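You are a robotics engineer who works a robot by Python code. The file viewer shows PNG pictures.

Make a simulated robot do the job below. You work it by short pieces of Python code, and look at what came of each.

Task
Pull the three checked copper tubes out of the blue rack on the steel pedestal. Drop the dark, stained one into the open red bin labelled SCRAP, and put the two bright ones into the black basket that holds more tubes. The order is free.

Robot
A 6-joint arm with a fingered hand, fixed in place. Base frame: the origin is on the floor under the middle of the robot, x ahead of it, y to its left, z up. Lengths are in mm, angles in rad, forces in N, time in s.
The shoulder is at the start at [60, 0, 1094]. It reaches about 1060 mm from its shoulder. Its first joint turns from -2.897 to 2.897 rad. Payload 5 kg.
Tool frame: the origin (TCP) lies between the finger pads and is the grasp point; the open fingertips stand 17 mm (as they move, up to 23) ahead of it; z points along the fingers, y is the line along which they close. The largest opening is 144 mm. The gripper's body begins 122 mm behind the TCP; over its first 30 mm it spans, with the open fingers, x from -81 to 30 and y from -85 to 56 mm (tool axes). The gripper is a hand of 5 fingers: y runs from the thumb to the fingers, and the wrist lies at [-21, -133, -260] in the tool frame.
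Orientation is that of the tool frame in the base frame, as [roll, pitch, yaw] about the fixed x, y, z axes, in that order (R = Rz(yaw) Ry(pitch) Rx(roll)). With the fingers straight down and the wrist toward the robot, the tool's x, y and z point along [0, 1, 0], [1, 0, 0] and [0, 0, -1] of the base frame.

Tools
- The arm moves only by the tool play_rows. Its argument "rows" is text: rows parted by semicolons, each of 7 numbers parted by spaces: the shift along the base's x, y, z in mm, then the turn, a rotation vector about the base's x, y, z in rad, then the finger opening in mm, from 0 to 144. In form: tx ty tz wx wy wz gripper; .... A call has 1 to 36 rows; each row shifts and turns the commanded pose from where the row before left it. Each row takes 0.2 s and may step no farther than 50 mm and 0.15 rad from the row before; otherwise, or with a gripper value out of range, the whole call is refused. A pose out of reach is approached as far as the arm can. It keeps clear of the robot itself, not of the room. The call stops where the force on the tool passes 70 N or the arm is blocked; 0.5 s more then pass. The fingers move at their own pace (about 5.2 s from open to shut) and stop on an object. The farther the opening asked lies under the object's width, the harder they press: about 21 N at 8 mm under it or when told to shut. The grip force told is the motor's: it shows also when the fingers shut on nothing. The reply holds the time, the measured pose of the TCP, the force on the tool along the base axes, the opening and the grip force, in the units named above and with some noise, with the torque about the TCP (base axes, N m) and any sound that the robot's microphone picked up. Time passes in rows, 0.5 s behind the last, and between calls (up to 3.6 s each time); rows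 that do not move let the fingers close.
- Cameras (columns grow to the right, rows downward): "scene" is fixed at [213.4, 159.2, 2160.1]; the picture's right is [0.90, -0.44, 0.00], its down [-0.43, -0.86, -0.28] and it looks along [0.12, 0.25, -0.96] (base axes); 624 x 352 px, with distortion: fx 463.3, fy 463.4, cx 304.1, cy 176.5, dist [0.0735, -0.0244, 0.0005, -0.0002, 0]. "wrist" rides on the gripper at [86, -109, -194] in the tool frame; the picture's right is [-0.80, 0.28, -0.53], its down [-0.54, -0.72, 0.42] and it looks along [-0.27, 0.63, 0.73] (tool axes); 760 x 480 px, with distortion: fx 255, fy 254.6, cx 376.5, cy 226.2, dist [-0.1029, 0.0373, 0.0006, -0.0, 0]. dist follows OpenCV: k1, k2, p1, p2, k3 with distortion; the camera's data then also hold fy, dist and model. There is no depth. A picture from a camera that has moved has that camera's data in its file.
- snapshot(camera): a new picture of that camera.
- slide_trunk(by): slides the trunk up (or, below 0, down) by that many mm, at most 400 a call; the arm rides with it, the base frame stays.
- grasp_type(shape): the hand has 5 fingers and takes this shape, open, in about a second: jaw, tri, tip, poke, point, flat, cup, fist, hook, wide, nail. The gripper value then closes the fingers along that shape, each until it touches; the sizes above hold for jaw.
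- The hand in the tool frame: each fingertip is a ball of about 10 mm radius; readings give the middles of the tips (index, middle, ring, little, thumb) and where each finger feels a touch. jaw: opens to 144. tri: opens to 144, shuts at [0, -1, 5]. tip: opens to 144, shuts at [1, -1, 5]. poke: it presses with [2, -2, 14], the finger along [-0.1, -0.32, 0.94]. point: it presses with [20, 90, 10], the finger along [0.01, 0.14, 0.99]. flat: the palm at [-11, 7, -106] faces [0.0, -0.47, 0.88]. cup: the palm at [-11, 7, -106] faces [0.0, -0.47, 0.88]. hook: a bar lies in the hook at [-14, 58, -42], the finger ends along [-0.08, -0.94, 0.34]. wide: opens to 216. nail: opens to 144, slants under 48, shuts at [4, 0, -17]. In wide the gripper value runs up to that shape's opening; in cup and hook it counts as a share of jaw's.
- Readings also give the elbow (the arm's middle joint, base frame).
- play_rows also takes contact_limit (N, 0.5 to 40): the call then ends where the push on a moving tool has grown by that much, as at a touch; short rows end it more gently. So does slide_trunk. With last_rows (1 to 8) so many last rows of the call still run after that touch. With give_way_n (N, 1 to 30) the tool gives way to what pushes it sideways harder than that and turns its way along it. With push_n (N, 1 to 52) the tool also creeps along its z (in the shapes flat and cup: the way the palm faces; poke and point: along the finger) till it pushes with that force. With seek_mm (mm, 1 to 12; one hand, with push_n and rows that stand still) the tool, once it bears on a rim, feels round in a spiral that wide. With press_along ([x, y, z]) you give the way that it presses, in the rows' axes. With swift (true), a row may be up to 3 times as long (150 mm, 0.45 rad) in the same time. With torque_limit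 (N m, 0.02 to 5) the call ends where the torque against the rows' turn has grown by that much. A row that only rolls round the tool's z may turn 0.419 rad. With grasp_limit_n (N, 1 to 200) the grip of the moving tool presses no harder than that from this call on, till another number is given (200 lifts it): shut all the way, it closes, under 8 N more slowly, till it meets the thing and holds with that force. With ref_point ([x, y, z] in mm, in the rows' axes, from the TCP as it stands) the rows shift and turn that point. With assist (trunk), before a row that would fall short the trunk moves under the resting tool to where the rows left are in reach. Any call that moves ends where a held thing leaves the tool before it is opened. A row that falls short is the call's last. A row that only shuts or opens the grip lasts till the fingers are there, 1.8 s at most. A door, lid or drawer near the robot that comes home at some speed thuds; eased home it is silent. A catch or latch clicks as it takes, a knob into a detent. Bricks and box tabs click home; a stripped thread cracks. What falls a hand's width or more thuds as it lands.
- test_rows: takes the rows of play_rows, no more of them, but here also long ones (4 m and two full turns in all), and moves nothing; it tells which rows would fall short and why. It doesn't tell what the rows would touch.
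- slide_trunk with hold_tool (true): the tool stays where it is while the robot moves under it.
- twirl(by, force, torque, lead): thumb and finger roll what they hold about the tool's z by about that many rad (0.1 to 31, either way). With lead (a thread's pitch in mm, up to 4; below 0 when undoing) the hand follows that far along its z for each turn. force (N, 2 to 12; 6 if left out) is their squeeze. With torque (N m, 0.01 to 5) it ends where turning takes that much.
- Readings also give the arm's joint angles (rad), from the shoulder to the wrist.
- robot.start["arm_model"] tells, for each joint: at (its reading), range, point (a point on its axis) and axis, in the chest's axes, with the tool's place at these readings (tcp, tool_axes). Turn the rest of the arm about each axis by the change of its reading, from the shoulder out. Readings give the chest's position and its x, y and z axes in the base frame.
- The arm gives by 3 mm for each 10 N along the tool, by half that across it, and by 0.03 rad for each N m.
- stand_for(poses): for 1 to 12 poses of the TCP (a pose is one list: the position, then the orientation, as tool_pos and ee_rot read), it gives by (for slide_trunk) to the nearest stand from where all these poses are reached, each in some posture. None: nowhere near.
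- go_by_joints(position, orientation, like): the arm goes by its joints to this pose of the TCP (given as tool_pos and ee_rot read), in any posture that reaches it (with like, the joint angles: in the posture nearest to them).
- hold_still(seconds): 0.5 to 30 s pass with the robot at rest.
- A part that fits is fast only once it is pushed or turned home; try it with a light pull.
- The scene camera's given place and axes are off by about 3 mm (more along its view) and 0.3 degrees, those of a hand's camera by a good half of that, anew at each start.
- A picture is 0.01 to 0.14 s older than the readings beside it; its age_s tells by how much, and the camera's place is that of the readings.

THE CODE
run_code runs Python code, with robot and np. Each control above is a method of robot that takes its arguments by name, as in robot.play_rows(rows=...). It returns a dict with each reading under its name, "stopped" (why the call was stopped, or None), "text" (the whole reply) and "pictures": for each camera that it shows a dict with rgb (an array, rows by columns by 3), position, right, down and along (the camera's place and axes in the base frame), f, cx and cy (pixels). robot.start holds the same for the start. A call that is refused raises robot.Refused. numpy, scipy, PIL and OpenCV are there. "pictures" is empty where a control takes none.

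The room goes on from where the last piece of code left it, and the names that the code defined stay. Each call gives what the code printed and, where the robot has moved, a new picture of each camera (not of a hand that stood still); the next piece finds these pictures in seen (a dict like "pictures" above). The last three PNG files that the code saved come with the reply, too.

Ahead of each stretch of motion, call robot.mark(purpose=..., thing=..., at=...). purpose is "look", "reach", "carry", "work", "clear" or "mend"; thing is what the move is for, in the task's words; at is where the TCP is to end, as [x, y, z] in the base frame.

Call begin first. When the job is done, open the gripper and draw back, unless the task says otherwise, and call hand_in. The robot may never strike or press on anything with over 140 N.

Request:
begin()

```text
The code runs in /workdir/runs/start0.
t: 0.0
tool_pos: [51.7, 442.1, 1290.1]
ee_rot: [-3.141, 0.001, 1.572]
force: [0.4, -0.4, -0.3]
moment: [0.01, -0.03, 0.02]
finger_gap: 143.6
finger_force: 0.2
shape: jaw
fingertips: [[9.4, 81.1, 5.3], [-15.7, 82.6, 6.1], [-38.6, 83.5, -0.1], [-60.9, 80.1, -25.7], [0.2, -83.8, 2.8]]
joint angles: [-1.892, 0.012, 0.0, 1.396, -1.578, 2.429, 0.799]
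elbow: [44.7, 40.9, 1449.3]
trunk travel left (down, up): [-503.0, 87.0]
chest position: [-0.5, 1.4, 1092.2]
chest axes: [[1.0, 0.0004, 0.0006], [-0.0004, 1.0, -0.0015], [-0.0006, 0.0015, 1.0]]
at 0 s; pictures: scene, wrist
```

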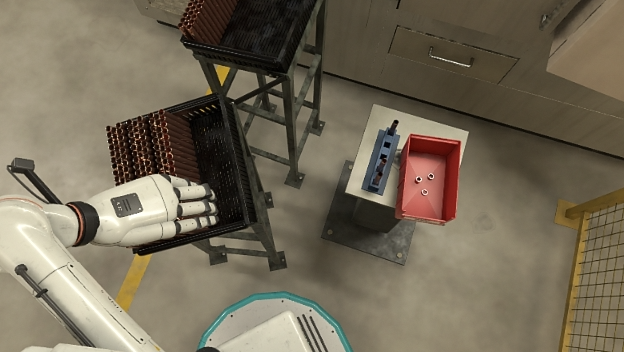

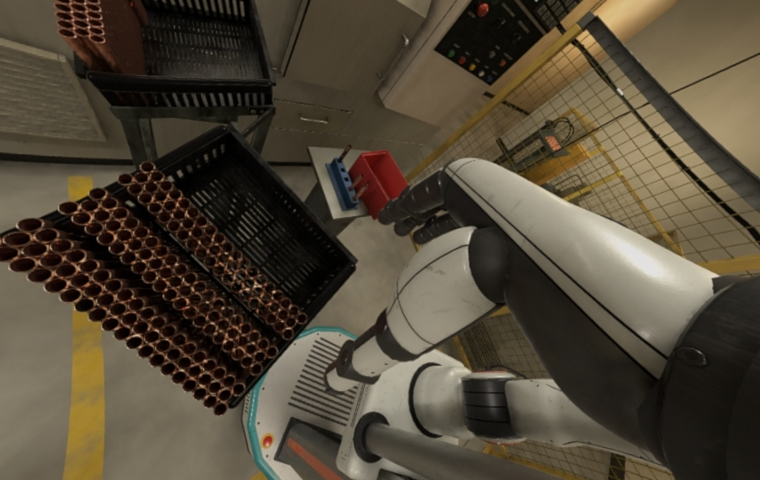

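```python
from PIL import Image
import cv2, json
S=robot.start
for k,v in S.items():
    if k!='pictures': print(k,v)
for c,p in S['pictures'].items():
    print(c,{k:v for k,v in p.items() if k!='rgb'})
def crop(p,box,s,name):
    im=Image.fromarray(p['rgb']).crop(box)
    im=im.resize((im.width*s,im.height*s),Image.LANCZOS); im.save(name)
P0=S['pictures']
crop(P0['scene'],(330,90,490,240),7,'a.png')
crop(P0['wrist'],(290,120,430,240),8,'b.png')
crop(P0['scene'],(80,0,340,280),4,'c.png')
```

```text
stopped None
text t: 0.0
tool_pos: [51.7, 442.1, 1290.1]
ee_rot: [-3.141, 0.001, 1.572]
force: [0.4, -0.4, -0.3]
moment: [0.01, -0.03, 0.02]
finger_gap: 143.6
finger_force: 0.2
shape: jaw
fingertips: [[9.4, 81.1, 5.3], [-15.7, 82.6, 6.1], [-38.6, 83.5, -0.1], [-60.9, 80.1, -25.7], [0.2, -83.8, 2.8]]
joint angles: [-1.892, 0.012, 0.0, 1.396, -1.578, 2.429, 0.799]
elbow: [44.7, 40.9, 1449.3]
trunk travel left (down, up): [-503.0, 87.0]
chest position: [-0.5, 1.4, 1092.2]
chest axes: [[1.0, 0.0004, 0.0006], [-0.0004, 1.0, -0.0015], [-0.0006, 0.0015, 1.0]]
t 0.0
tool_pos [51.7, 442.1, 1290.1]
ee_rot [-3.141, 0.001, 1.572]
force [0.4, -0.4, -0.3]
moment [0.01, -0.03, 0.02]
finger_gap 143.6
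finger_force 0.2
shape jaw
fingertips [[9.4, 81.1, 5.3], [-15.7, 82.6, 6.1], [-38.6, 83.5, -0.1], [-60.9, 80.1, -25.7], [0.2, -83.8, 2.8]]
joint angles [-1.892, 0.012, 0.0, 1.396, -1.578, 2.429, 0.799]
elbow [44.7, 40.9, 1449.3]
trunk travel left (down, up) [-503.0, 87.0]
chest position [-0.5, 1.4, 1092.2]
chest axes [[1.0, 0.0004, 0.0006], [-0.0004, 1.0, -0.0015], [-0.0006, 0.0015, 1.0]]
arm_model {'at': [-1.89281, 0.01134, 0.0, 1.39609, -1.57725, 2.42897, 0.80023], 'range': [[-2.86234, 2.86234], [-1.46608, 2.05949], [0.0, 0.0], [0.03491, 2.56563], [-2.86234, 2.86234], [-2.86234, 2.86234], [-3.00197, 3.00197]], 'point': [[60.6, -1.4, -171.4], [60.7, -1.6, 0.2], [60.3, -0.6, 106.3], [47.2, 38.8, 353.5], [8.3, 155.6, 413.7], [-78.8, 416.6, 459.5], [-36.7, 416.8, 403.6]], 'axis': [[-0.0006, 0.0015, -1.0], [-0.9486, -0.3164, 0.0001], [0.0, 0.0, 0.0], [-0.9486, -0.3164, 0.0001], [-0.3121, 0.9357, 0.1642], [-0.1959, 0.6046, -0.772], [0.6013, 0.0018, -0.799]], 'slides': [False, False, False, False, False, False, False], 'tcp': [54.3, 438.5, 199.3], 'tool_axes': [[-0.0004, 1.0, 0.002], [1.0, 0.0004, -0.0007], [-0.0007, 0.002, -1.0]]}
scene {'position': array([ 213.4,  159.2, 2160.1]), 'right': array([ 0.8961, -0.4439,  0.    ]), 'down': array([-0.4266, -0.8612, -0.2761]), 'along': array([ 0.1226,  0.2474, -0.9611]), 'f': 463.3, 'cx': 304.1, 'cy': 176.5, 'fy': 463.4, 'dist': array([ 0.0735, -0.0244,  0.0005, -0.0002,  0.    ]), 'model': 'radial', 'age_s': 0.089}
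wrist {'position': array([ -55.4,  528.7, 1485.6]), 'right': array([ 0.285 , -0.7958,  0.5344]), 'down': array([-0.7267, -0.543 , -0.4209]), 'along': array([ 0.625 , -0.2684, -0.733 ]), 'f': 255.0, 'cx': 376.5, 'cy': 226.2, 'fy': 254.6, 'dist': array([-0.1029,  0.0373,  0.0006, -0.    ,  0.    ]), 'model': 'radial', 'age_s': 0.089}
at 0 s; pictures: a.png, b.png, c.png
```

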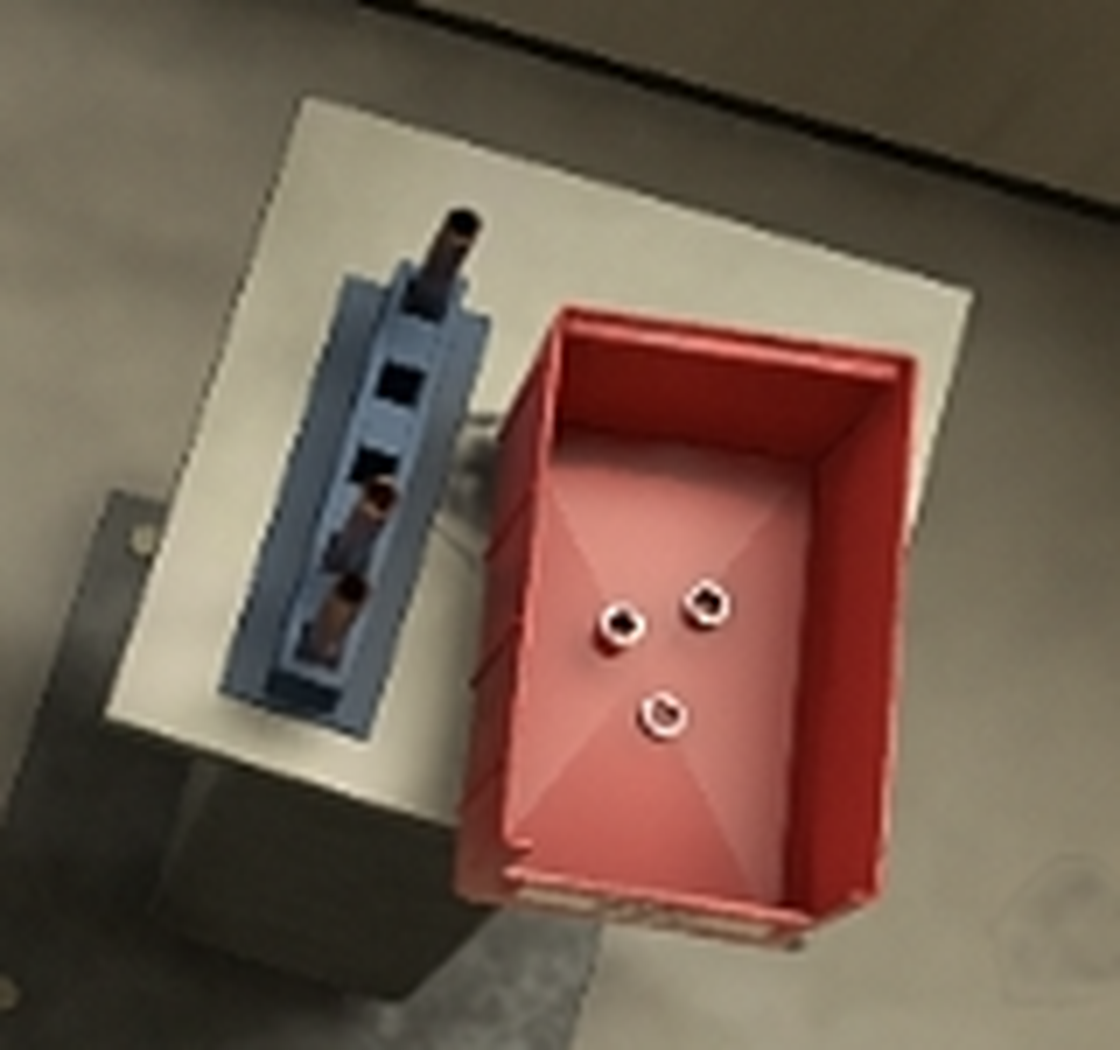

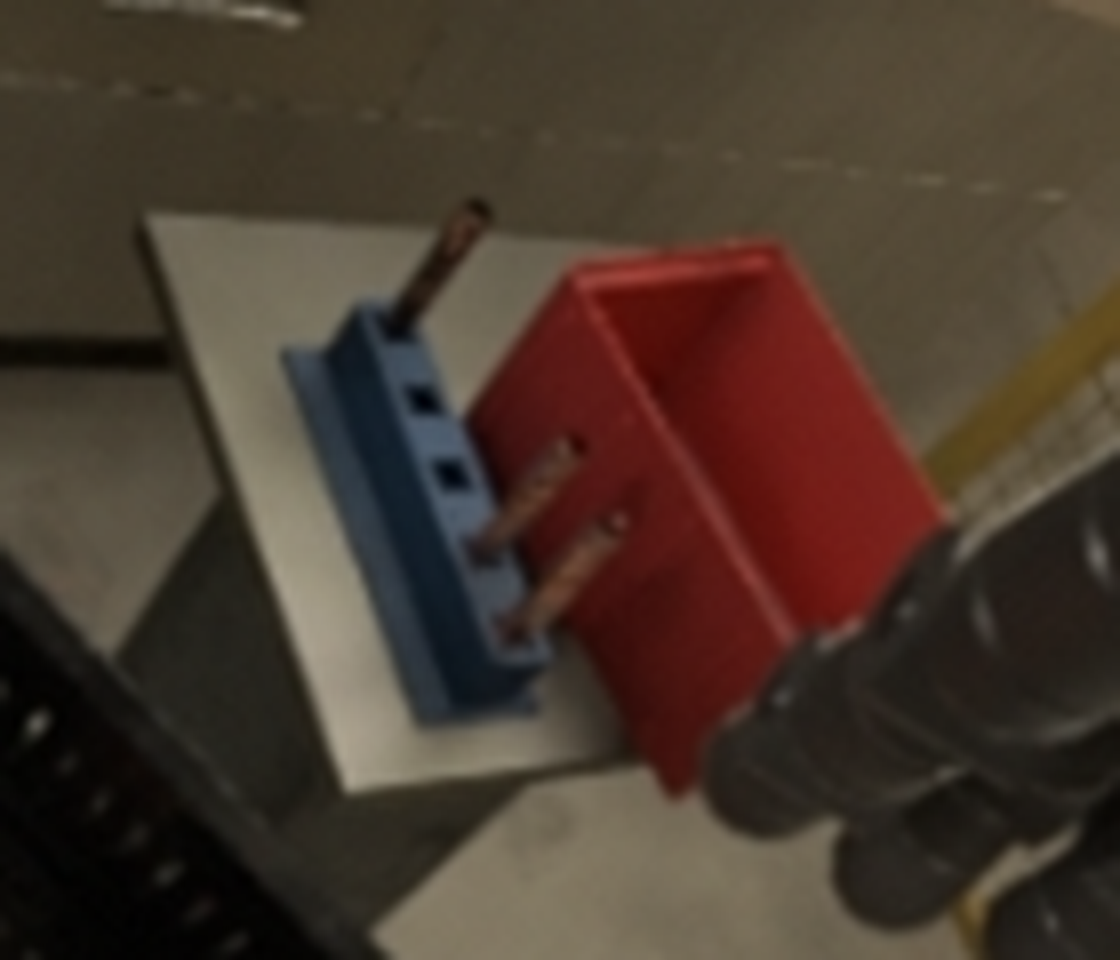

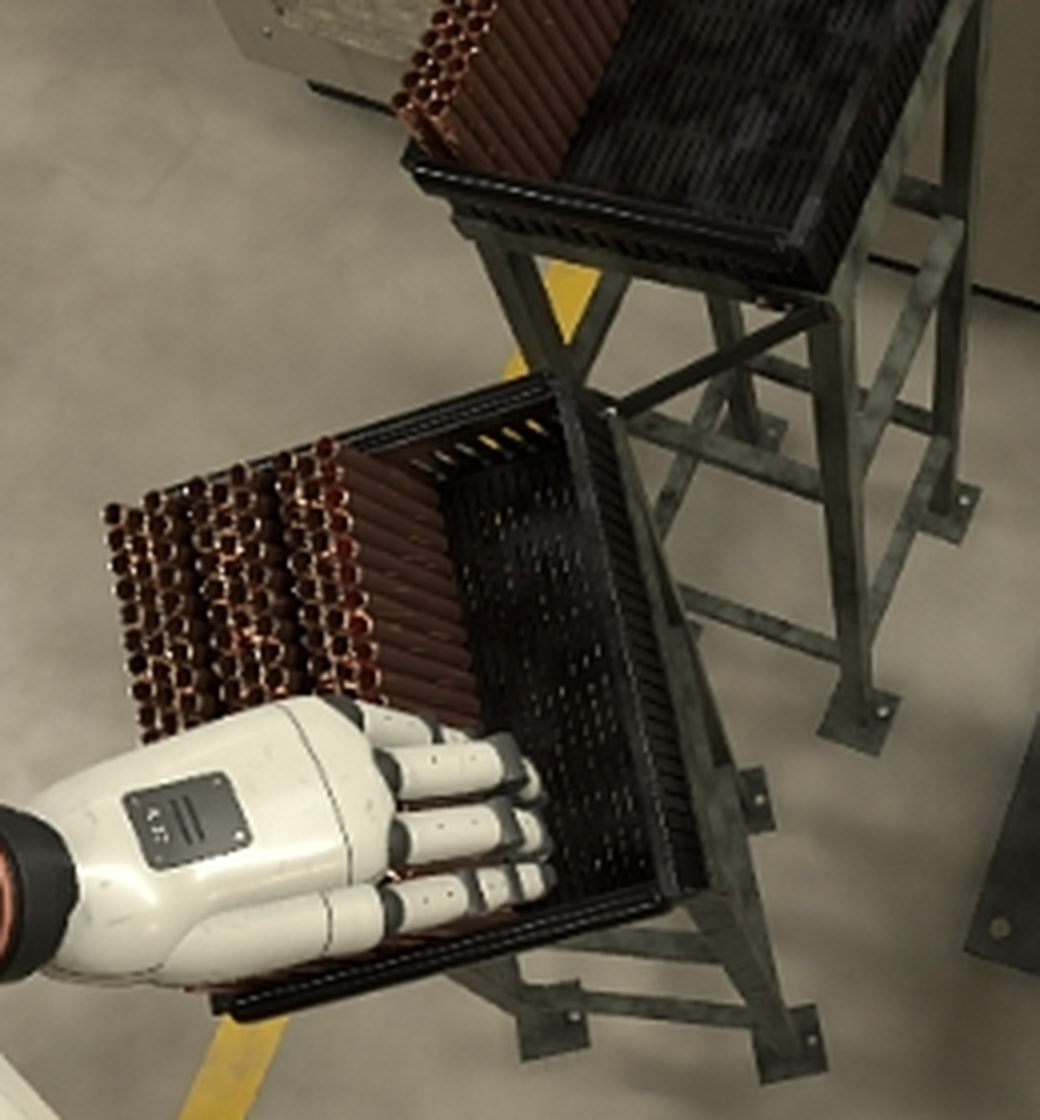

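```python
def ray(p,u,v):
    K=np.array([[p['f'],0,p['cx']],[0,p.get('fy',p['f']),p['cy']],[0,0,1.]])
    x=cv2.undistortPointsIter(np.array([[[u,v]]],float),K,np.array(p['dist'],float),None,None,(cv2.TERM_CRITERIA_COUNT|cv2.TERM_CRITERIA_EPS,100,1e-9))[0,0]
    d=np.array(p['right'])*x[0]+np.array(p['down'])*x[1]+np.array(p['along'])
    return np.array(p['position'],float),d/np.linalg.norm(d)
def proj(p,X):
    X=np.atleast_2d(np.array(X,float))
    R=np.array([p['right'],p['down'],p['along']])
    Xc=(X-p['position'])@R.T
    K=np.array([[p['f'],0,p['cx']],[0,p.get('fy',p['f']),p['cy']],[0,0,1.]])
    return cv2.projectPoints(Xc,np.zeros(3),np.zeros(3),K,np.array(p['dist'],float))[0][:,0]
def tri(*obs):
    A=np.zeros((3,3));b=np.zeros(3);rs=[]
    for p,u,v in obs:
        o,d=ray(p,u,v);M=np.eye(3)-np.outer(d,d);A+=M;b+=M@o;rs.append((o,M))
    X=np.linalg.solve(A,b)
    return X.round(1),[round(float(np.linalg.norm(M@(X-o))),1) for o,M in rs]
def onz(p,u,v,z):
    o,d=ray(p,u,v);return (o+d*(z-o[2])/d[2]).round(1)
sc=P0['scene'];wr=P0['wrist']
def A(x,y): return (sc,330+x/7-.5,90+y/7-.5)
def B(x,y): return (wr,290+x/8-.5,120+y/8-.5)
for n,a,b in [('t1top',(462,222),(478,211)),('t2top',(378,495),(573,446)),('t3top',(349,587),(616,520)),('h2',(399,384),(424,400)),('h3',(374,466),(452,474)),('ped far left',(305,98),(146,214)),('ped near left',(106,714),(347,792)),('bin far left',(563,312),(573,270)),('bin far right',(915,360),(777,241)),('rackbase nl',(220,692),(419,725)),('rackbase fl',(345,277),(282,352))]:
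    print(n,tri(A(*a),B(*b)))
crop(wr,(0,100,380,430),3,'a.png')
crop(wr,(30,0,300,130),4,'b.png')
```

```text
t1top (array([691.7, 519.4, 891.3]), [1.3, 1.3])
t2top (array([602.5, 430.1, 890.3]), [1.9, 1.9])
t3top (array([570.8, 399.9, 898.8]), [2.6, 2.6])
h2 (array([661.8, 489.2, 805. ]), [1.7, 1.7])
h3 (array([633.5, 460.3, 803.9]), [1.2, 1.2])
ped far left (array([709. , 647.6, 753. ]), [2.7, 2.7])
ped near left (array([486.3, 423.1, 749.2]), [1.2, 1.2])
bin far left (array([714.1, 468.3, 879.1]), [1.3, 1.3])
bin far right (array([834.7, 385.9, 878.1]), [2.4, 2.4])
rackbase nl (array([536. , 409.2, 755.1]), [2.1, 2.1])
rackbase fl (array([680.1, 557.1, 758.7]), [1.4, 1.4])
at 0 s; pictures: a.png, b.png
```

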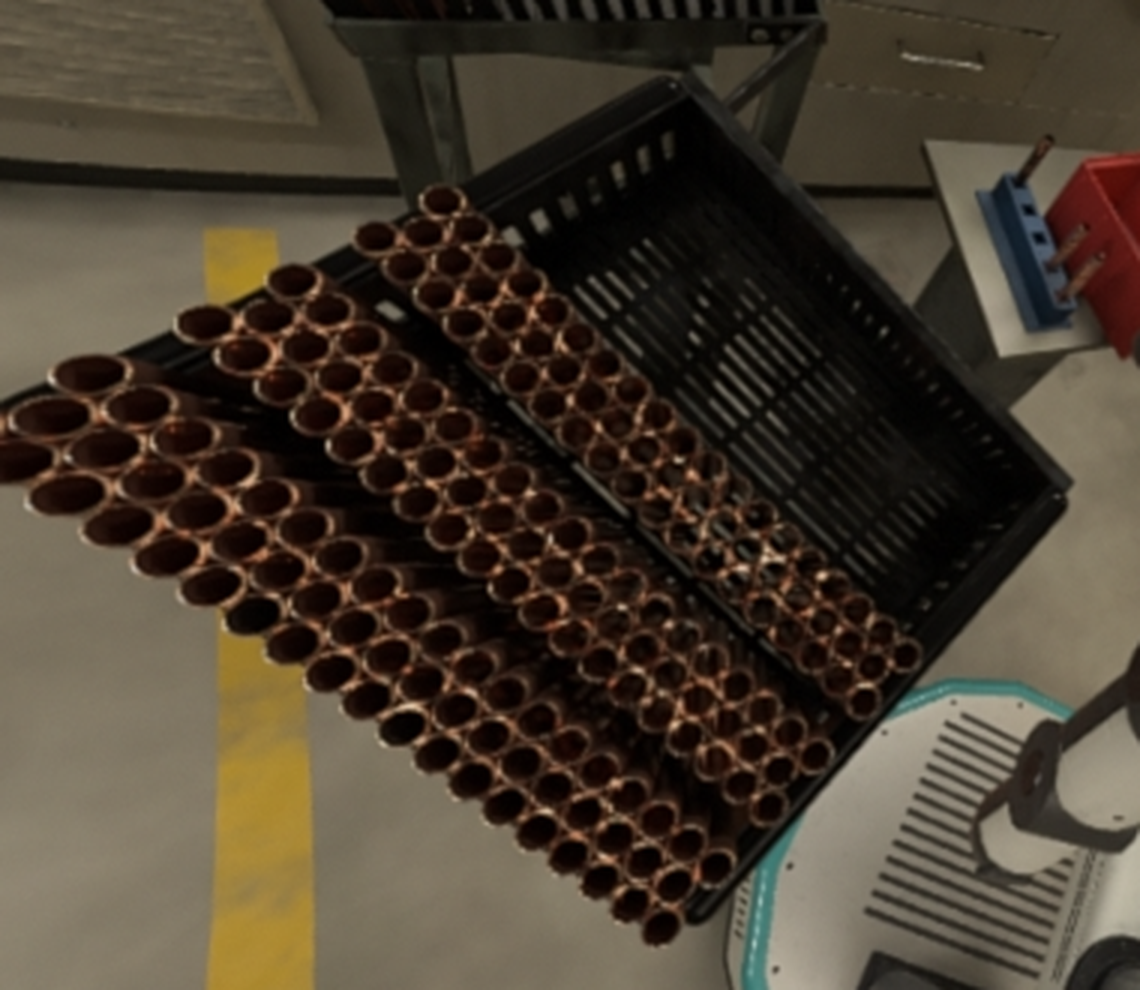

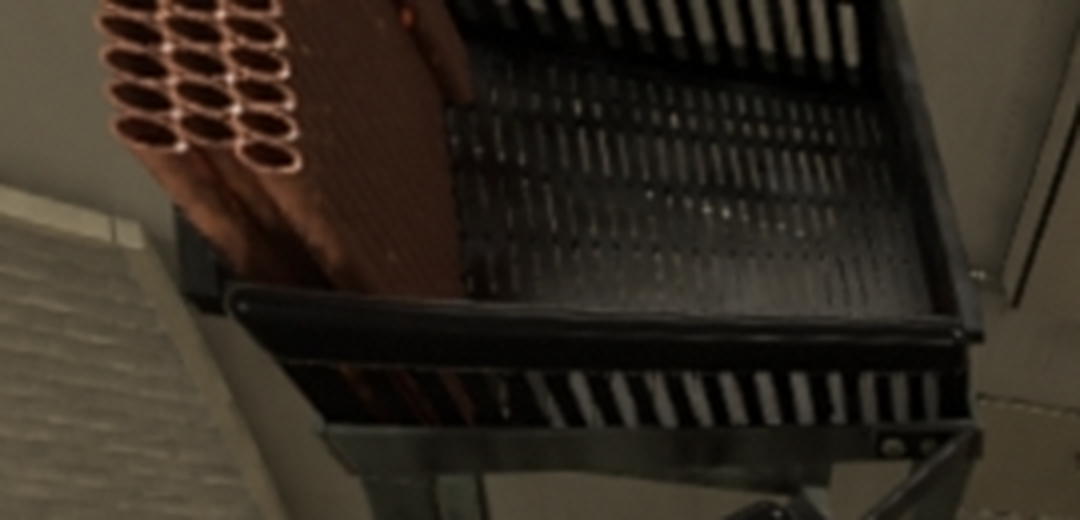

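```python
def C(x,y): return (sc,80+x/4-.5,y/4-.5)
def D(x,y): return (wr,x/3-.5,100+y/3-.5)
for n,a,b in [('rim far right',(553,375),(678,78)),('rim near right',(668,905),(1066,500)),('rim near left',(230,1015),(697,918)),('tube r1',(325,447),(441,200)),('r3',(283,461),(376,237)),('r4',(238,472),(293,281)),('r6',(197,487),(205,323)),('r7',(152,500),(90,373)),('slot',(535,426),(668,145)),('slot2',(512,433),(644,160))]:
    print(n,tri(C(*a),D(*b)))
def cropg(p,box,s,name,g=0.5):
    a=(255*(p['rgb']/255.)**g).astype(np.uint8)
    im=Image.fromarray(a).crop(box)
    im=im.resize((im.width*s,im.height*s),Image.LANCZOS); im.save(name)
cropg(sc,(150,80,290,260),6,'a.png')
cropg(wr,(140,110,370,340),5,'b.png')
```

```text
rim far right (array([ 250.7,  711.7, 1121.5]), [1.3, 1.3])
rim near right (array([ 177.3,  390.4, 1079.8]), [1.2, 1.2])
rim near left (array([ -88.8,  461.2, 1014.6]), [1.7, 1.7])
tube r1 (array([ 109.7,  723.9, 1131.2]), [2.2, 2.2])
r3 (array([  83.5,  729.4, 1125.5]), [2.2, 2.2])
r4 (array([  55.6,  739.2, 1115.1]), [1.4, 1.4])
r6 (array([  29.2,  744.4, 1109.9]), [2.1, 2.1])
r7 (array([   1.4,  750.6, 1105.2]), [1.9, 1.9])
slot (array([ 227.7,  698.7, 1094.8]), [1.0, 1.0])
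slot2 (array([ 213.1,  702.6, 1090.5]), [0.9, 0.9])
at 0 s; pictures: a.png, b.png
```

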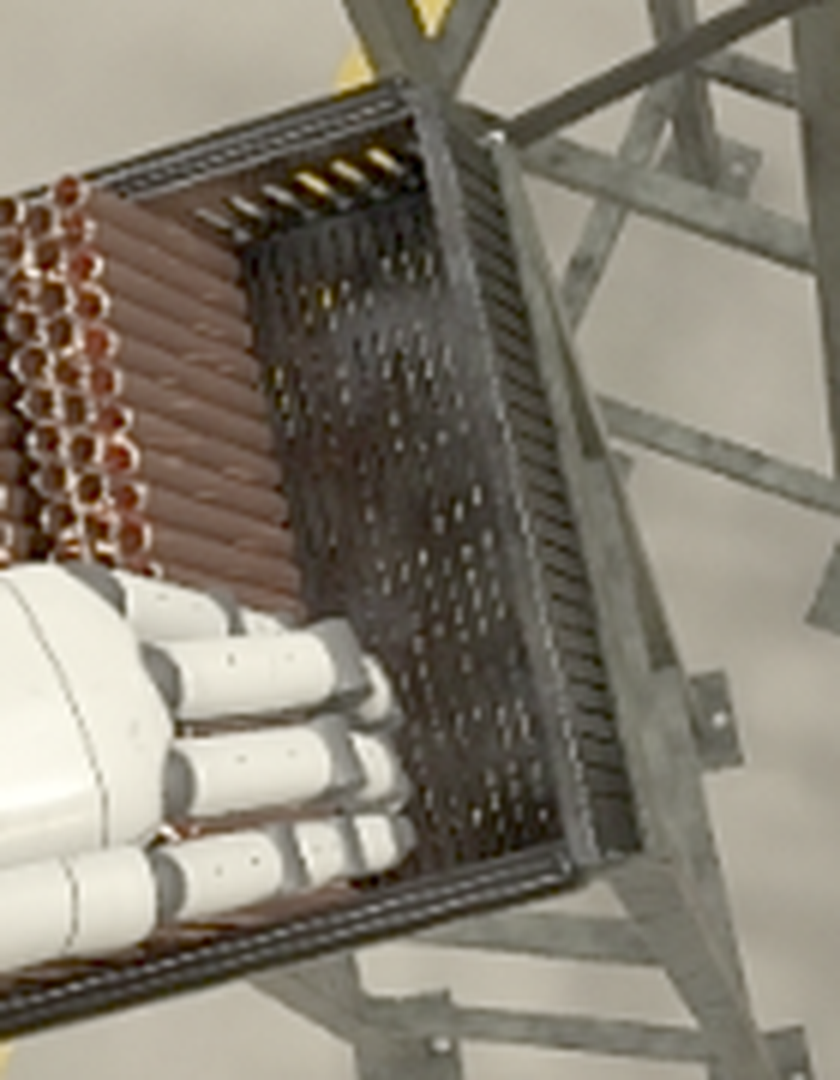

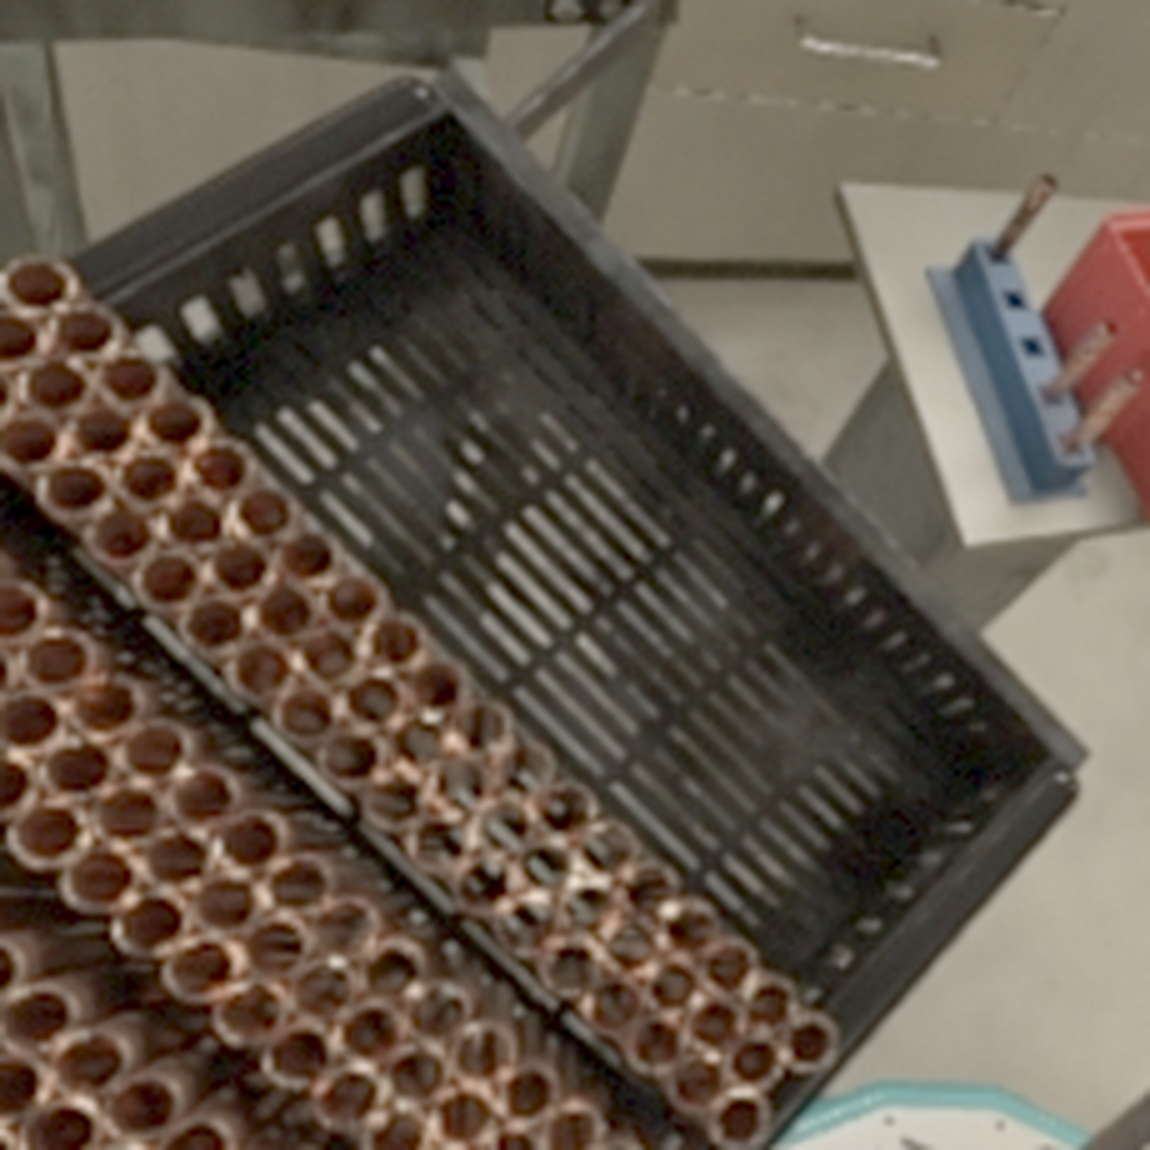

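```python
def E(x,y): return (sc,150+x/6-.5,80+y/6-.5)
def F(x,y): return (wr,140+x/5-.5,110+y/5-.5)
w=[(37,285),(84,331),(130,377),(175,423),(221,468),(264,512),(307,556),(351,599),(394,642),(436,684)]
s=[(68,192),(78,230),(85,266),(91,304),(98,343),(104,380),(112,418),(119,457),(126,495),(132,535)]
pts=[]
for a,b in zip(s,w):
    X,e=tri(E(*a),F(*b));print(X,e);pts.append(X)
pts+= [[83.5,729.4,1125.5],[55.6,739.2,1115.1],[29.2,744.4,1109.9],[1.4,750.6,1105.2]]
pts=np.array(pts);c=pts.mean(0);n=np.linalg.svd(pts-c)[2][2];n*=np.sign(n[2]);print('n',n)
fr=np.array([250.7,711.7,1121.5]);nr=np.array([177.3,390.4,1079.8]);nl=np.array([-88.8,461.2,1014.6])
ex=nr-nl;ey=fr-nr;print(np.linalg.norm(ex),np.linalg.norm(ey));ex/=np.linalg.norm(ex);ey/=np.linalg.norm(ey);ez=np.cross(ex,ey);print(ex,ey,ez,ex@ey)
# vanishing point of the tubes in the wrist picture
print(ray(*F(520,850)))
Rb=np.array([ex,ey,ez]).T
print(((pts-nr)@Rb).round(0))
# tube bottom in scene: intersect ray with plane of row 1
o,d=ray(*E(275,450));x0=((pts[:10]-nr)@ex).mean()+8
t=(x0-(o-nr)@ex)/(d@ex);X=o+d*t;print(X,(X-nr)@Rb)
o,d=ray(*E(420,198));t=(318-(o-nr)@ey)/(d@ey);X=o+d*t;print(X,(X-nr)@Rb)
```

```text
[ 109.7  723.3 1131.1] [2.3, 2.3]
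[ 106.8  708.6 1127.5] [2.6, 2.6]
[ 103.4  693.7 1125.3] [2.2, 2.2]
[  99.5  678.2 1123.8] [2.0, 2.0]
[  95.7  662.2 1122.5] [2.0, 2.0]
[  91.9  647.1 1121.1] [1.8, 1.8]
[  88.5  632.1 1118.4] [1.7, 1.7]
[  84.9  616.3 1117.1] [1.7, 1.7]
[  81.2  601.  1115.4] [1.5, 1.5]
[  77.2  585.3 1114.3] [1.7, 1.7]
n [-0.24234129 -0.05620401  0.96856172]
282.97153567099286 332.2049668502866
[ 0.94037727 -0.25020184  0.23041187] [0.22094793 0.96717398 0.12552491] [-0.25425493 -0.06713175  0.96479001] -0.005291871531463605
(array([ -55.4,  528.7, 1485.6]), array([ 0.27259724,  0.03672859, -0.96142694]))
[[-135.  313.   44.]
 [-135.  298.   43.]
 [-135.  283.   42.]
 [-135.  267.   43.]
 [-135.  250.   44.]
 [-135.  235.   44.]
 [-135.  219.   44.]
 [-135.  203.   44.]
 [-135.  187.   45.]
 [-135.  171.   46.]
 [-162.  313.   45.]
 [-194.  315.   42.]
 [-221.  313.   43.]
 [-250.  313.   45.]]
[131.13203491 642.50309736 991.00277744] [-126.95189864  222.48057597  -90.85636255]
[ 236.13999233  714.47607912 1012.57409589] [ -41.24228736  318.         -101.57503304]
at 0 s; pictures: none, as the robot has not moved
```

```python
from scipy.spatial.transform import Rotation as Ro, Slerp
from scipy.optimize import least_squares
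am=S['arm_model']
def fk(q,chest=np.array([-0.5,1.4,1092.2]),links=False):
    T=np.eye(4);L=[]
    for i in range(7):
        a=np.array(am['axis'][i]);p=np.array(am['point'][i])
        L.append(T[:3,:3]@p+T[:3,3]+chest)
        if np.linalg.norm(a)<.5: continue
        R=Ro.from_rotvec(a/np.linalg.norm(a)*(q[i]-am['at'][i])).as_matrix()
        M=np.eye(4);M[:3,:3]=R;M[:3,3]=p-R@p;T=T@M
    p=T[:3,:3]@np.array(am['tcp'])+T[:3,3]+chest;R=T[:3,:3]@np.array(am['tool_axes']).T
    return (p,R,L) if links else (p,R)
idx=[0,1,3,4,5,6];rg=np.array(am['range'])[idx]
def ik(p,R,q0,chest=np.array([-0.5,1.4,1092.2])):
    def f(x):
        q=np.zeros(7);q[idx]=x;pp,RR=fk(q,chest)
        return np.r_[(pp-p)/300,Ro.from_matrix(RR@R.T).as_rotvec()]
    r=least_squares(f,np.clip(np.array(q0)[idx],rg[:,0]+1e-3,rg[:,1]-1e-3),bounds=(rg[:,0],rg[:,1]))
    q=np.zeros(7);q[idx]=r.x;return q,np.linalg.norm(r.fun)
def Rhead(deg,z=(0,0,-1)):
    z=np.array(z,float);z/=np.linalg.norm(z);y=np.array([np.cos(np.radians(deg)),np.sin(np.radians(deg)),0]);y-=z*(y@z);y/=np.linalg.norm(y)
    return np.array([np.cross(y,z),y,z]).T
def track(ps,q,n=12):
    out=[]
    for (p0,R0),(p1,R1) in zip(ps[:-1],ps[1:]):
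        sl=Slerp([0,1],Ro.from_matrix([R0,R1]));em=0
        for t in np.linspace(0,1,n+1)[1:]:
            q,e=ik(np.array(p0)*(1-t)+np.array(p1)*t,sl(t).as_matrix(),q);em=max(em,e)
        print('  ',np.round(p1),q.round(2),round(em,3))
    return q
p0=np.array(S['tool_pos']);R0=Ro.from_euler('xyz',S['ee_rot']).as_matrix()
for h,hb in [(100,77),(135,77),(-10,-15),(-45,-15),(-10,77)]:
    print(h,hb)
    track([(p0,R0),([450,480,1230],Rhead(h/2)),([691,519,1000],Rhead(h)),([691,519,870],Rhead(h)),([573,400,870],Rhead(h)),([573,400,1000],Rhead(h)),([300,430,1260],Rhead((h+hb)/2)),([60,450,1230],Rhead(hb,-ez)),([75,445,1085],Rhead(hb,-ez))],np.array(am['at']))
print([onz(*A(*a),879) for a in [(563,312),(915,360),(880,895),(507,845)]])
print([onz(*A(*a),755) for a in [(553,430),(815,465),(780,900),(620,625),(706,604),(662,715)]])
```

```text
100 77
   [ 450  480 1230] [-0.85  0.11  0.    1.44 -0.29  1.11 -0.33] 0.0
   [ 691  519 1000] [-0.53  1.25  0.    0.21  0.09  1.69 -1.74] 0.072
   [691 519 870] [-0.53  1.41  0.    0.21  0.17  1.55 -1.77] 0.066
   [573 400 870] [-0.46  0.72  0.    1.47  0.51  1.09 -2.07] 0.0
   [ 573  400 1000] [-0.46  0.57  0.    1.37  0.33  1.31 -1.95] 0.0
   [ 300  430 1260] [-0.86 -0.15  0.    1.64  0.04  1.37 -1.15] 0.0
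   [  60  450 1230] [-1.81 -0.4   0.    1.98 -0.9   1.16  0.23] 0.0
   [  75  445 1085] [-1.76 -0.39  0.    2.33 -0.98  0.79  0.6 ] 0.0
135 77
   [ 450  480 1230] [-0.77  0.15  0.    1.39 -0.05  1.2  -0.81] 0.0
   [ 691  519 1000] [-0.53  1.25  0.    0.21 -0.02  2.   -2.4 ] 0.265
   [691 519 870] [-0.53  1.41  0.    0.21  0.04  1.86 -2.42] 0.26
   [573 400 870] [-0.48  0.95  0.    1.05  0.11  1.68 -2.58] 0.193
   [ 573  400 1000] [-0.48  0.84  0.    0.92 -0.03  1.95 -2.57] 0.0
   [ 300  430 1260] [-0.81 -0.05  0.    1.54  0.09  1.59 -1.56] 0.0
   [  60  450 1230] [-1.81 -0.4   0.    1.98 -0.9   1.16  0.23] 0.0
   [  75  445 1085] [-1.76 -0.39  0.    2.33 -0.98  0.79  0.6 ] 0.0
-10 -15
   [ 450  480 1230] [-1.07  0.26  0.    1.25 -1.1   1.66  0.7 ] 0.0
   [ 691  519 1000] [-0.81  0.93  0.    0.76 -0.96  1.33  0.78] 0.0
   [691 519 870] [-0.81  1.03  0.    0.91 -0.97  1.09  1.03] 0.0
   [573 400 870] [-0.82  0.55  0.    1.74 -1.13  0.79  1.48] 0.0
   [ 573  400 1000] [-0.82  0.38  0.    1.65 -1.    1.01  1.14] 0.0
   [ 300  430 1260] [-1.34  0.02  0.    1.47 -1.31  2.    0.84] 0.0
   [  60  450 1230] [-1.98  0.11  0.    1.53 -1.79  2.53  1.18] 0.0
   [  75  445 1085] [-1.96  0.15  0.    1.85 -1.42  2.05  1.72] 0.0
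-45 -15
   [ 450  480 1230] [-1.1   0.39  0.    1.07 -1.29  1.98  0.79] 0.0
   [ 691  519 1000] [-0.86  1.25  0.    0.21 -1.32  2.    0.91] 0.103
   [691 519 870] [-0.85  1.41  0.    0.21 -1.24  1.85  1.07] 0.098
   [573 400 870] [-0.87  0.73  0.    1.44 -1.1   1.36  1.64] 0.03
   [ 573  400 1000] [-0.87  0.59  0.    1.34 -1.14  1.6   1.38] 0.0
   [ 300  430 1260] [-1.34  0.14  0.    1.32 -1.49  2.31  0.89] 0.0
   [  60  450 1230] [-1.98  0.11  0.    1.53 -1.79  2.53  1.18] 0.0
   [  75  445 1085] [-1.96  0.15  0.    1.85 -1.42  2.05  1.72] 0.0
-10 77
   [ 450  480 1230] [-1.07  0.26  0.    1.25 -1.1   1.66  0.7 ] 0.0
   [ 691  519 1000] [-0.81  0.93  0.    0.76 -0.96  1.33  0.78] 0.0
   [691 519 870] [-0.81  1.03  0.    0.91 -0.97  1.09  1.03] 0.0
   [573 400 870] [-0.82  0.55  0.    1.74 -1.13  0.79  1.48] 0.0
   [ 573  400 1000] [-0.82  0.38  0.    1.65 -1.    1.01  1.14] 0.0
   [ 300  430 1260] [-1.18 -0.22  0.    1.7  -0.76  1.33  0.29] 0.0
   [  60  450 1230] [-1.81 -0.4   0.    1.98 -0.9   1.16  0.23] 0.0
   [  75  445 1085] [-1.76 -0.39  0.    2.33 -0.98  0.79  0.6 ] 0.0
[array([713.5, 467.1, 879. ]), array([833. , 383.6, 879. ]), array([701.4, 196.2, 879. ]), array([579.3, 278.8, 879. ])]
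[array([729.2, 449. , 755. ]), array([826.4, 381.9, 755. ]), array([708.8, 216.9, 755. ]), array([709.8, 355.5, 755. ]), array([749.1, 347. , 755. ]), array([705.4, 311.3, 755. ])]
at 0 s; pictures: none, as the robot has not moved
```

```python
from scipy.interpolate import BSpline
last=S
def pose(r=None):
    r=r or last
    return np.array(r['tool_pos'],float),Ro.from_euler('xyz',r['ee_rot']).as_matrix()
def plan(ctrl,R1,g,vmax=42,wmax=0.12,rot=(0,1),nmin=3,start=None,ramp=3):
    """smooth path (B-spline on control points), eased, rotation blended over the share rot of the way"""
    p0,R0=start or pose()
    P=np.array([p0]+[np.array(c,float) for c in ctrl]);k=min(2,len(P)-1)
    t=np.r_[[0]*k,np.linspace(0,1,len(P)-k+1),[1]*k]
    X=BSpline(t,P,k)(np.linspace(0,1,600));s=np.r_[0,np.cumsum(np.linalg.norm(np.diff(X,axis=0),axis=1))]
    rv=Ro.from_matrix(R1@R0.T).as_rotvec()
    for n in range(nmin,37):
        i=np.arange(n)+.5;v=np.minimum(1,np.minimum(i,n-i)/min(ramp,n/2));f=np.r_[0,np.cumsum(v)]/v.sum()
        Q=np.array([np.interp(f*s[-1],s,X[:,j]) for j in range(3)]).T
        a=np.clip((f-rot[0])/(rot[1]-rot[0]),0,1)
        if rot!=(0,1): a=.5*a+.5*a*a*(3-2*a)
        d=np.diff(Q,axis=0);w=np.diff(a)[:,None]*rv
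        if np.linalg.norm(d,axis=1).max()<=vmax and np.linalg.norm(w,axis=1).max()<=wmax: break
    plan.Q=Q;plan.a=a
    return '; '.join(' '.join('%.2f'%x for x in d[i])+' '+' '.join('%.4f'%x for x in w[i])+' %g'%g for i in range(n))
def play(rows,**k):
    global last
    last=robot.play_rows(rows=rows,**k);print(last['text']);return last
rows=plan([[400,460,1220],[660,505,1000]],Rhead(58),50)
print(robot.test_rows(rows=rows+'; 31 14 -60 0 0 0 50; 0 0 -72 0 0 0 50')['text'])
robot.mark(purpose='reach',thing='dark, stained copper tube',at=[691,519,872])
last=robot.grasp_type(shape='tri');print(last['text'])
r=play(plan([[400,460,1220],[660,505,1000]],Rhead(58),50))
```

```text
every row is in reach
fingertips at the last pose, as now bent (base frame): [[728.0, 591.0, 865.0], [750.0, 579.0, 864.0], [770.0, 567.0, 870.0], [787.0, 553.0, 896.0], [649.0, 447.0, 867.0]]
t: 0.9
tool_pos: [51.5, 442.1, 1290.6]
ee_rot: [3.14, 0.001, 1.572]
force: [0.4, 0.8, 0.7]
moment: [-0.03, -0.01, 0.0]
finger_gap: 142.1
finger_force: 0.0
shape: tri
fingertips: [[12.0, 81.5, 4.8], [-12.6, 81.5, 5.3], [-35.7, -10.2, -75.3], [-51.8, -13.4, -78.3], [0.2, -83.8, 2.8]]
joint angles: [-1.894, 0.014, 0.0, 1.393, -1.583, 2.436, 0.794]
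elbow: [45.4, 42.9, 1446.1]
trunk travel left (down, up): [-503.0, 87.0]
chest position: [-0.5, 1.4, 1092.2]
chest axes: [[1.0, 0.0, 0.0006], [0.0, 1.0, -0.0015], [-0.0006, 0.0015, 1.0]]
t: 6.0
tool_pos: [662.1, 503.0, 1000.8]
ee_rot: [-3.136, -0.005, 2.582]
force: [0.4, -0.8, 0.3]
moment: [0.01, 0.02, -0.02]
finger_gap: 51.2
finger_force: 0.1
shape: tri
fingertips: [[11.6, 35.5, 6.2], [-13.3, 35.2, 5.4], [-36.0, -9.6, -78.1], [-52.0, -12.2, -87.9], [-0.4, -36.1, 4.6]]
joint angles: [-0.602, 0.712, 0.0, 1.131, 0.145, 0.853, -0.834]
elbow: [275.8, 148.1, 1338.9]
joints allow a turn about the tool's z of: [1.571, -0.698]
trunk travel left (down, up): [-503.0, 87.0]
chest position: [1.0, 2.0, 1093.1]
chest axes: [[1.0, 0.0, -0.0013], [0.0, 1.0, -0.0017], [0.0013, 0.0017, 1.0]]
at 6 s; pictures: scene, wrist
```

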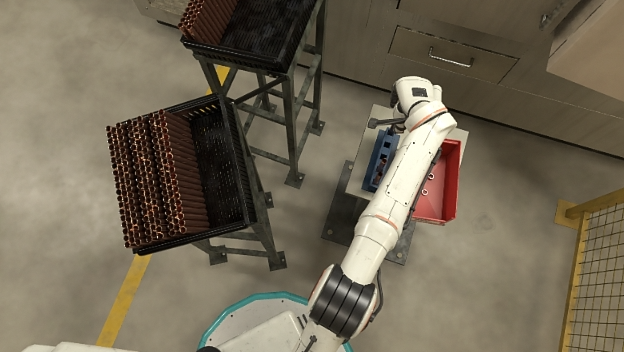

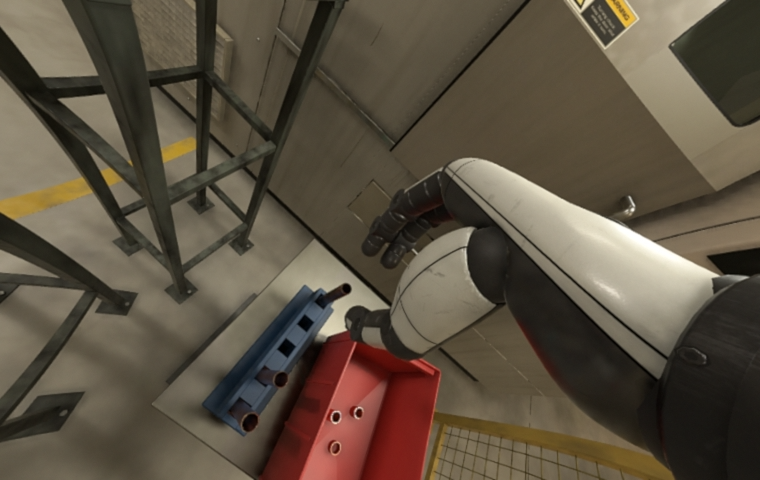

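```python
def avg(cam,n=4):
    ps=[robot.snapshot(camera=cam)['pictures'][cam] for i in range(n)]
    p=dict(ps[-1]);p['rgb']=np.mean([q['rgb'] for q in ps],0).round().astype(np.uint8)
    for k in ['position','right','down','along']: p[k]=np.mean([q[k] for q in ps],0)
    return p
w1=seen['wrist'];s1=seen['scene']
cropg(w1,(200,270,370,450),6,'a.png',.7)
cropg(sc,(365,112,410,197),14,'b.png',.7)
cropg(wr,(325,138,380,208),14,'c.png',.7)
```

```text
at 6 s; pictures: a.png, b.png, c.png
```

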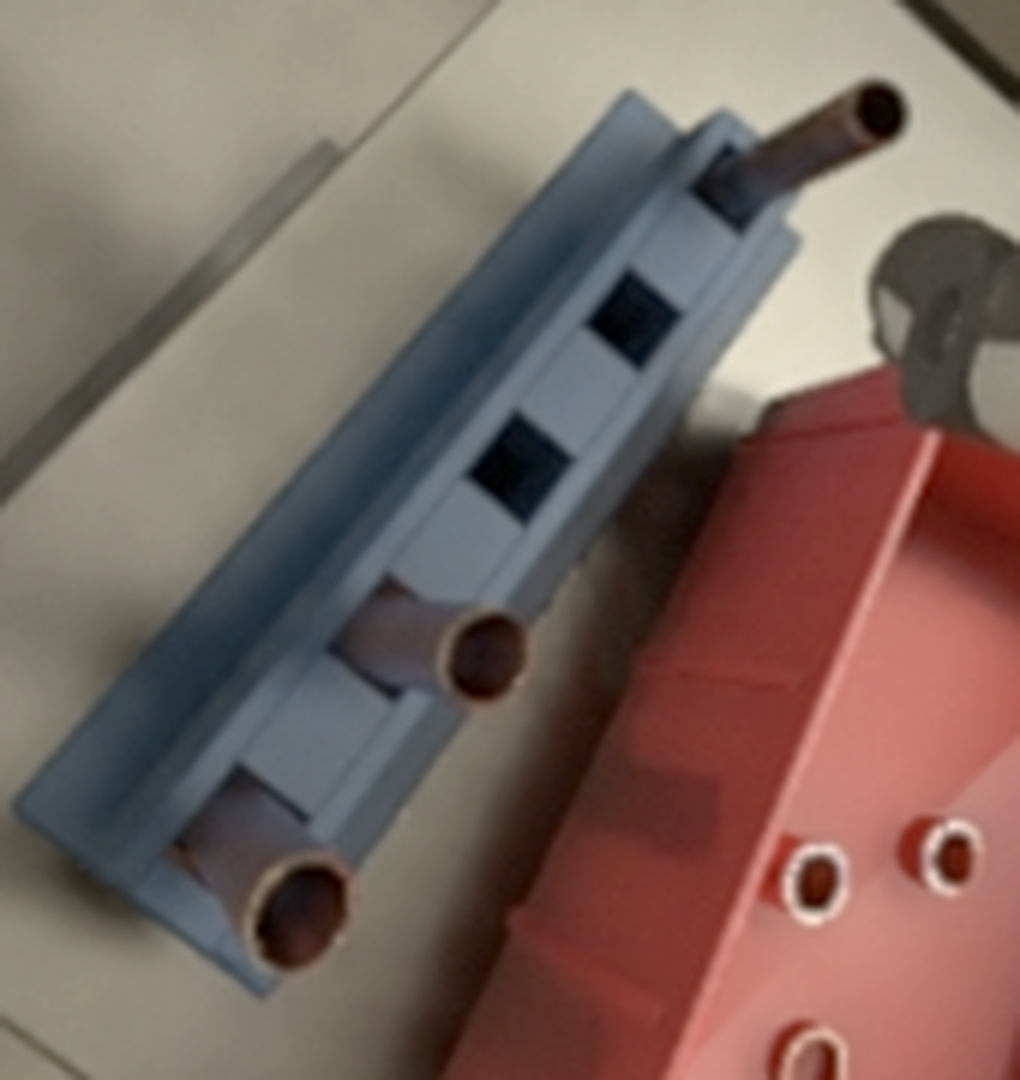

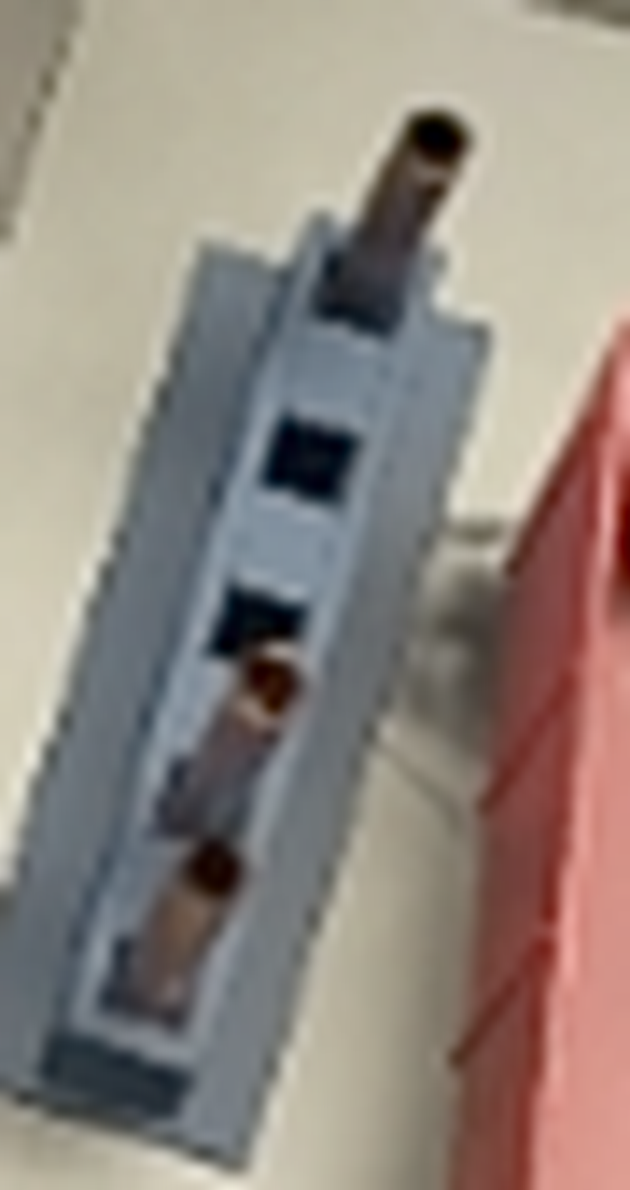

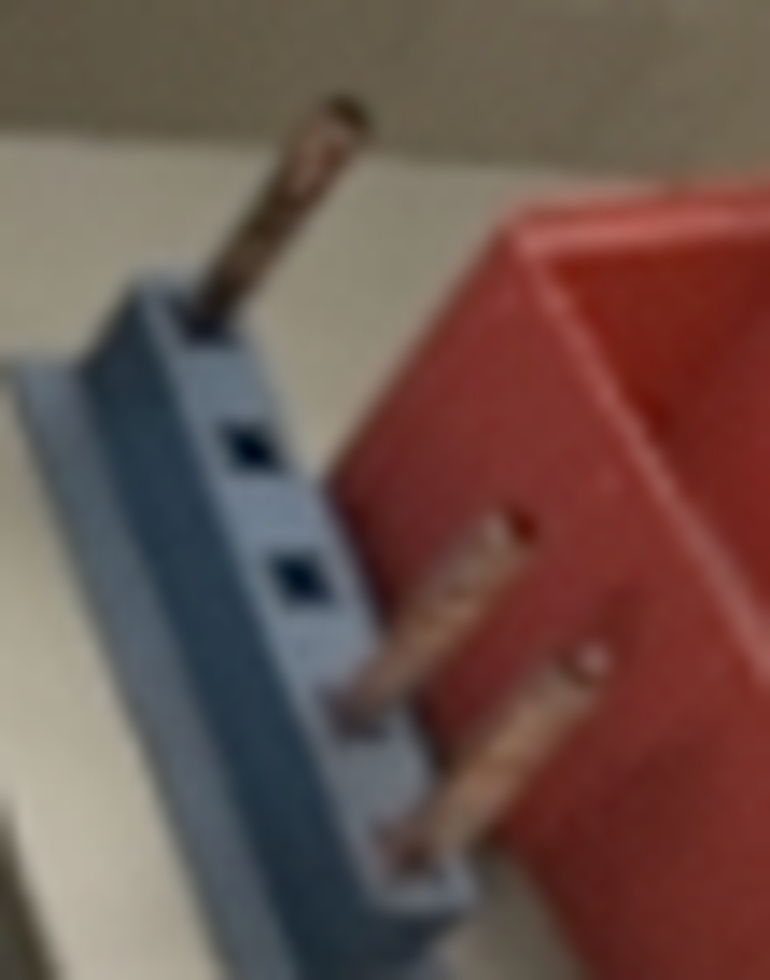

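```python
def px(p,box,s): return lambda x,y:(p,box[0]+x/s-.5,box[1]+y/s-.5)
G=px(w1,(200,270),6);H=px(sc,(365,112),14);I=px(wr,(325,138),14)
for n,a,b,c_ in [('t1',(877,111),(437,140),(345,115)),('t2',(484,656),(271,685),(510,528)),('t3',(297,914),(213,868),(587,662)),('h2',(634,317),(311,458),(251,447)),('h3',(520,467),(257,628),(300,578)),('base fl',(631,88),(203,240),(5,362))]:
    print(n,tri(G(*a),H(*b),I(*c_)),tri(G(*a),I(*c_)),onz(*G(*a),891 if n[0]=='t' else 805))
for a,b in [((815,882),(620,625)),((950,855),(706,604))]: print(tri(G(*a),A(*b)))
print(np.linalg.norm(onz(*G(438,656),891)-onz(*G(530,656),891)),np.linalg.norm(onz(*G(484,608),891)-onz(*G(484,703),891)))
print([onz(*G(*a),805) for a in [(520,410),(572,462),(523,524),(468,472)]])
p,R=pose()
tips=np.array(last['fingertips'])@R.T+p
print(proj(w1,tips))
def overlay(p,box,s,name,pts,g=.7):
    from PIL import ImageDraw
    a=(255*(p['rgb']/255.)**g).astype(np.uint8)
    im=Image.fromarray(a).crop(box);im=im.resize((im.width*s,im.height*s),Image.LANCZOS);d=ImageDraw.Draw(im)
    for u,v in proj(p,pts):
        x=(u+.5-box[0])*s;y=(v+.5-box[1])*s;d.ellipse((x-3,y-3,x+3,y+3),fill=(0,255,0))
    im.save(name)
overlay(w1,(310,200,450,350),7,'a.png',tips)
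cropg(w1,(250,320,460,480),5,'b.png',.8)
cropg(s1,(100,85,270,265),6,'c.png',.55)
```

```text
t1 (array([693. , 519.5, 890.3]), [0.8, 2.5, 1.8]) (array([694.4, 520.6, 889.9]), [0.6, 0.6]) [693.5 519.8 891. ]
t2 (array([603.4, 429.5, 889. ]), [0.9, 2.0, 2.8]) (array([602.9, 430.6, 890.8]), [1.8, 1.8]) [602.7 428.8 891. ]
t3 (array([571.8, 399.4, 896.8]), [0.3, 2.5, 2.4]) (array([571.3, 400.9, 899.1]), [0.9, 0.9]) [572.3 398.5 891. ]
h2 (array([663.1, 489.7, 803.8]), [0.3, 1.8, 1.6]) (array([663.2, 490.4, 804.7]), [0.6, 0.6]) [662.9 489.8 805. ]
h3 (array([633. , 459.8, 803.8]), [0.6, 1.4, 1.9]) (array([632.9, 460.4, 804.8]), [1.2, 1.2]) [632.7 459.2 805. ]
base fl (array([682.2, 558. , 758.2]), [1.1, 1.5, 0.4]) (array([683.3, 558.6, 757.6]), [0.3, 0.3]) [667.3 547.8 805. ]
(array([700.5, 351.6, 784.2]), [1.0, 1.0])
(array([742.1, 344.5, 775.8]), [0.9, 0.9])
15.728954192825384 14.927156460625698
[array([633.5, 471.8, 805. ]), array([644.8, 458.4, 805. ]), array([632.5, 446.8, 805. ]), array([620.8, 460. , 805. ])]
[[368.0122094  246.02190526]
 [387.71928429 258.48531856]
 [462.34159993 286.0358999 ]
 [488.12118273 296.09581037]
 [354.85269726 317.4696834 ]]
at 6 s; pictures: a.png, b.png, c.png
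```

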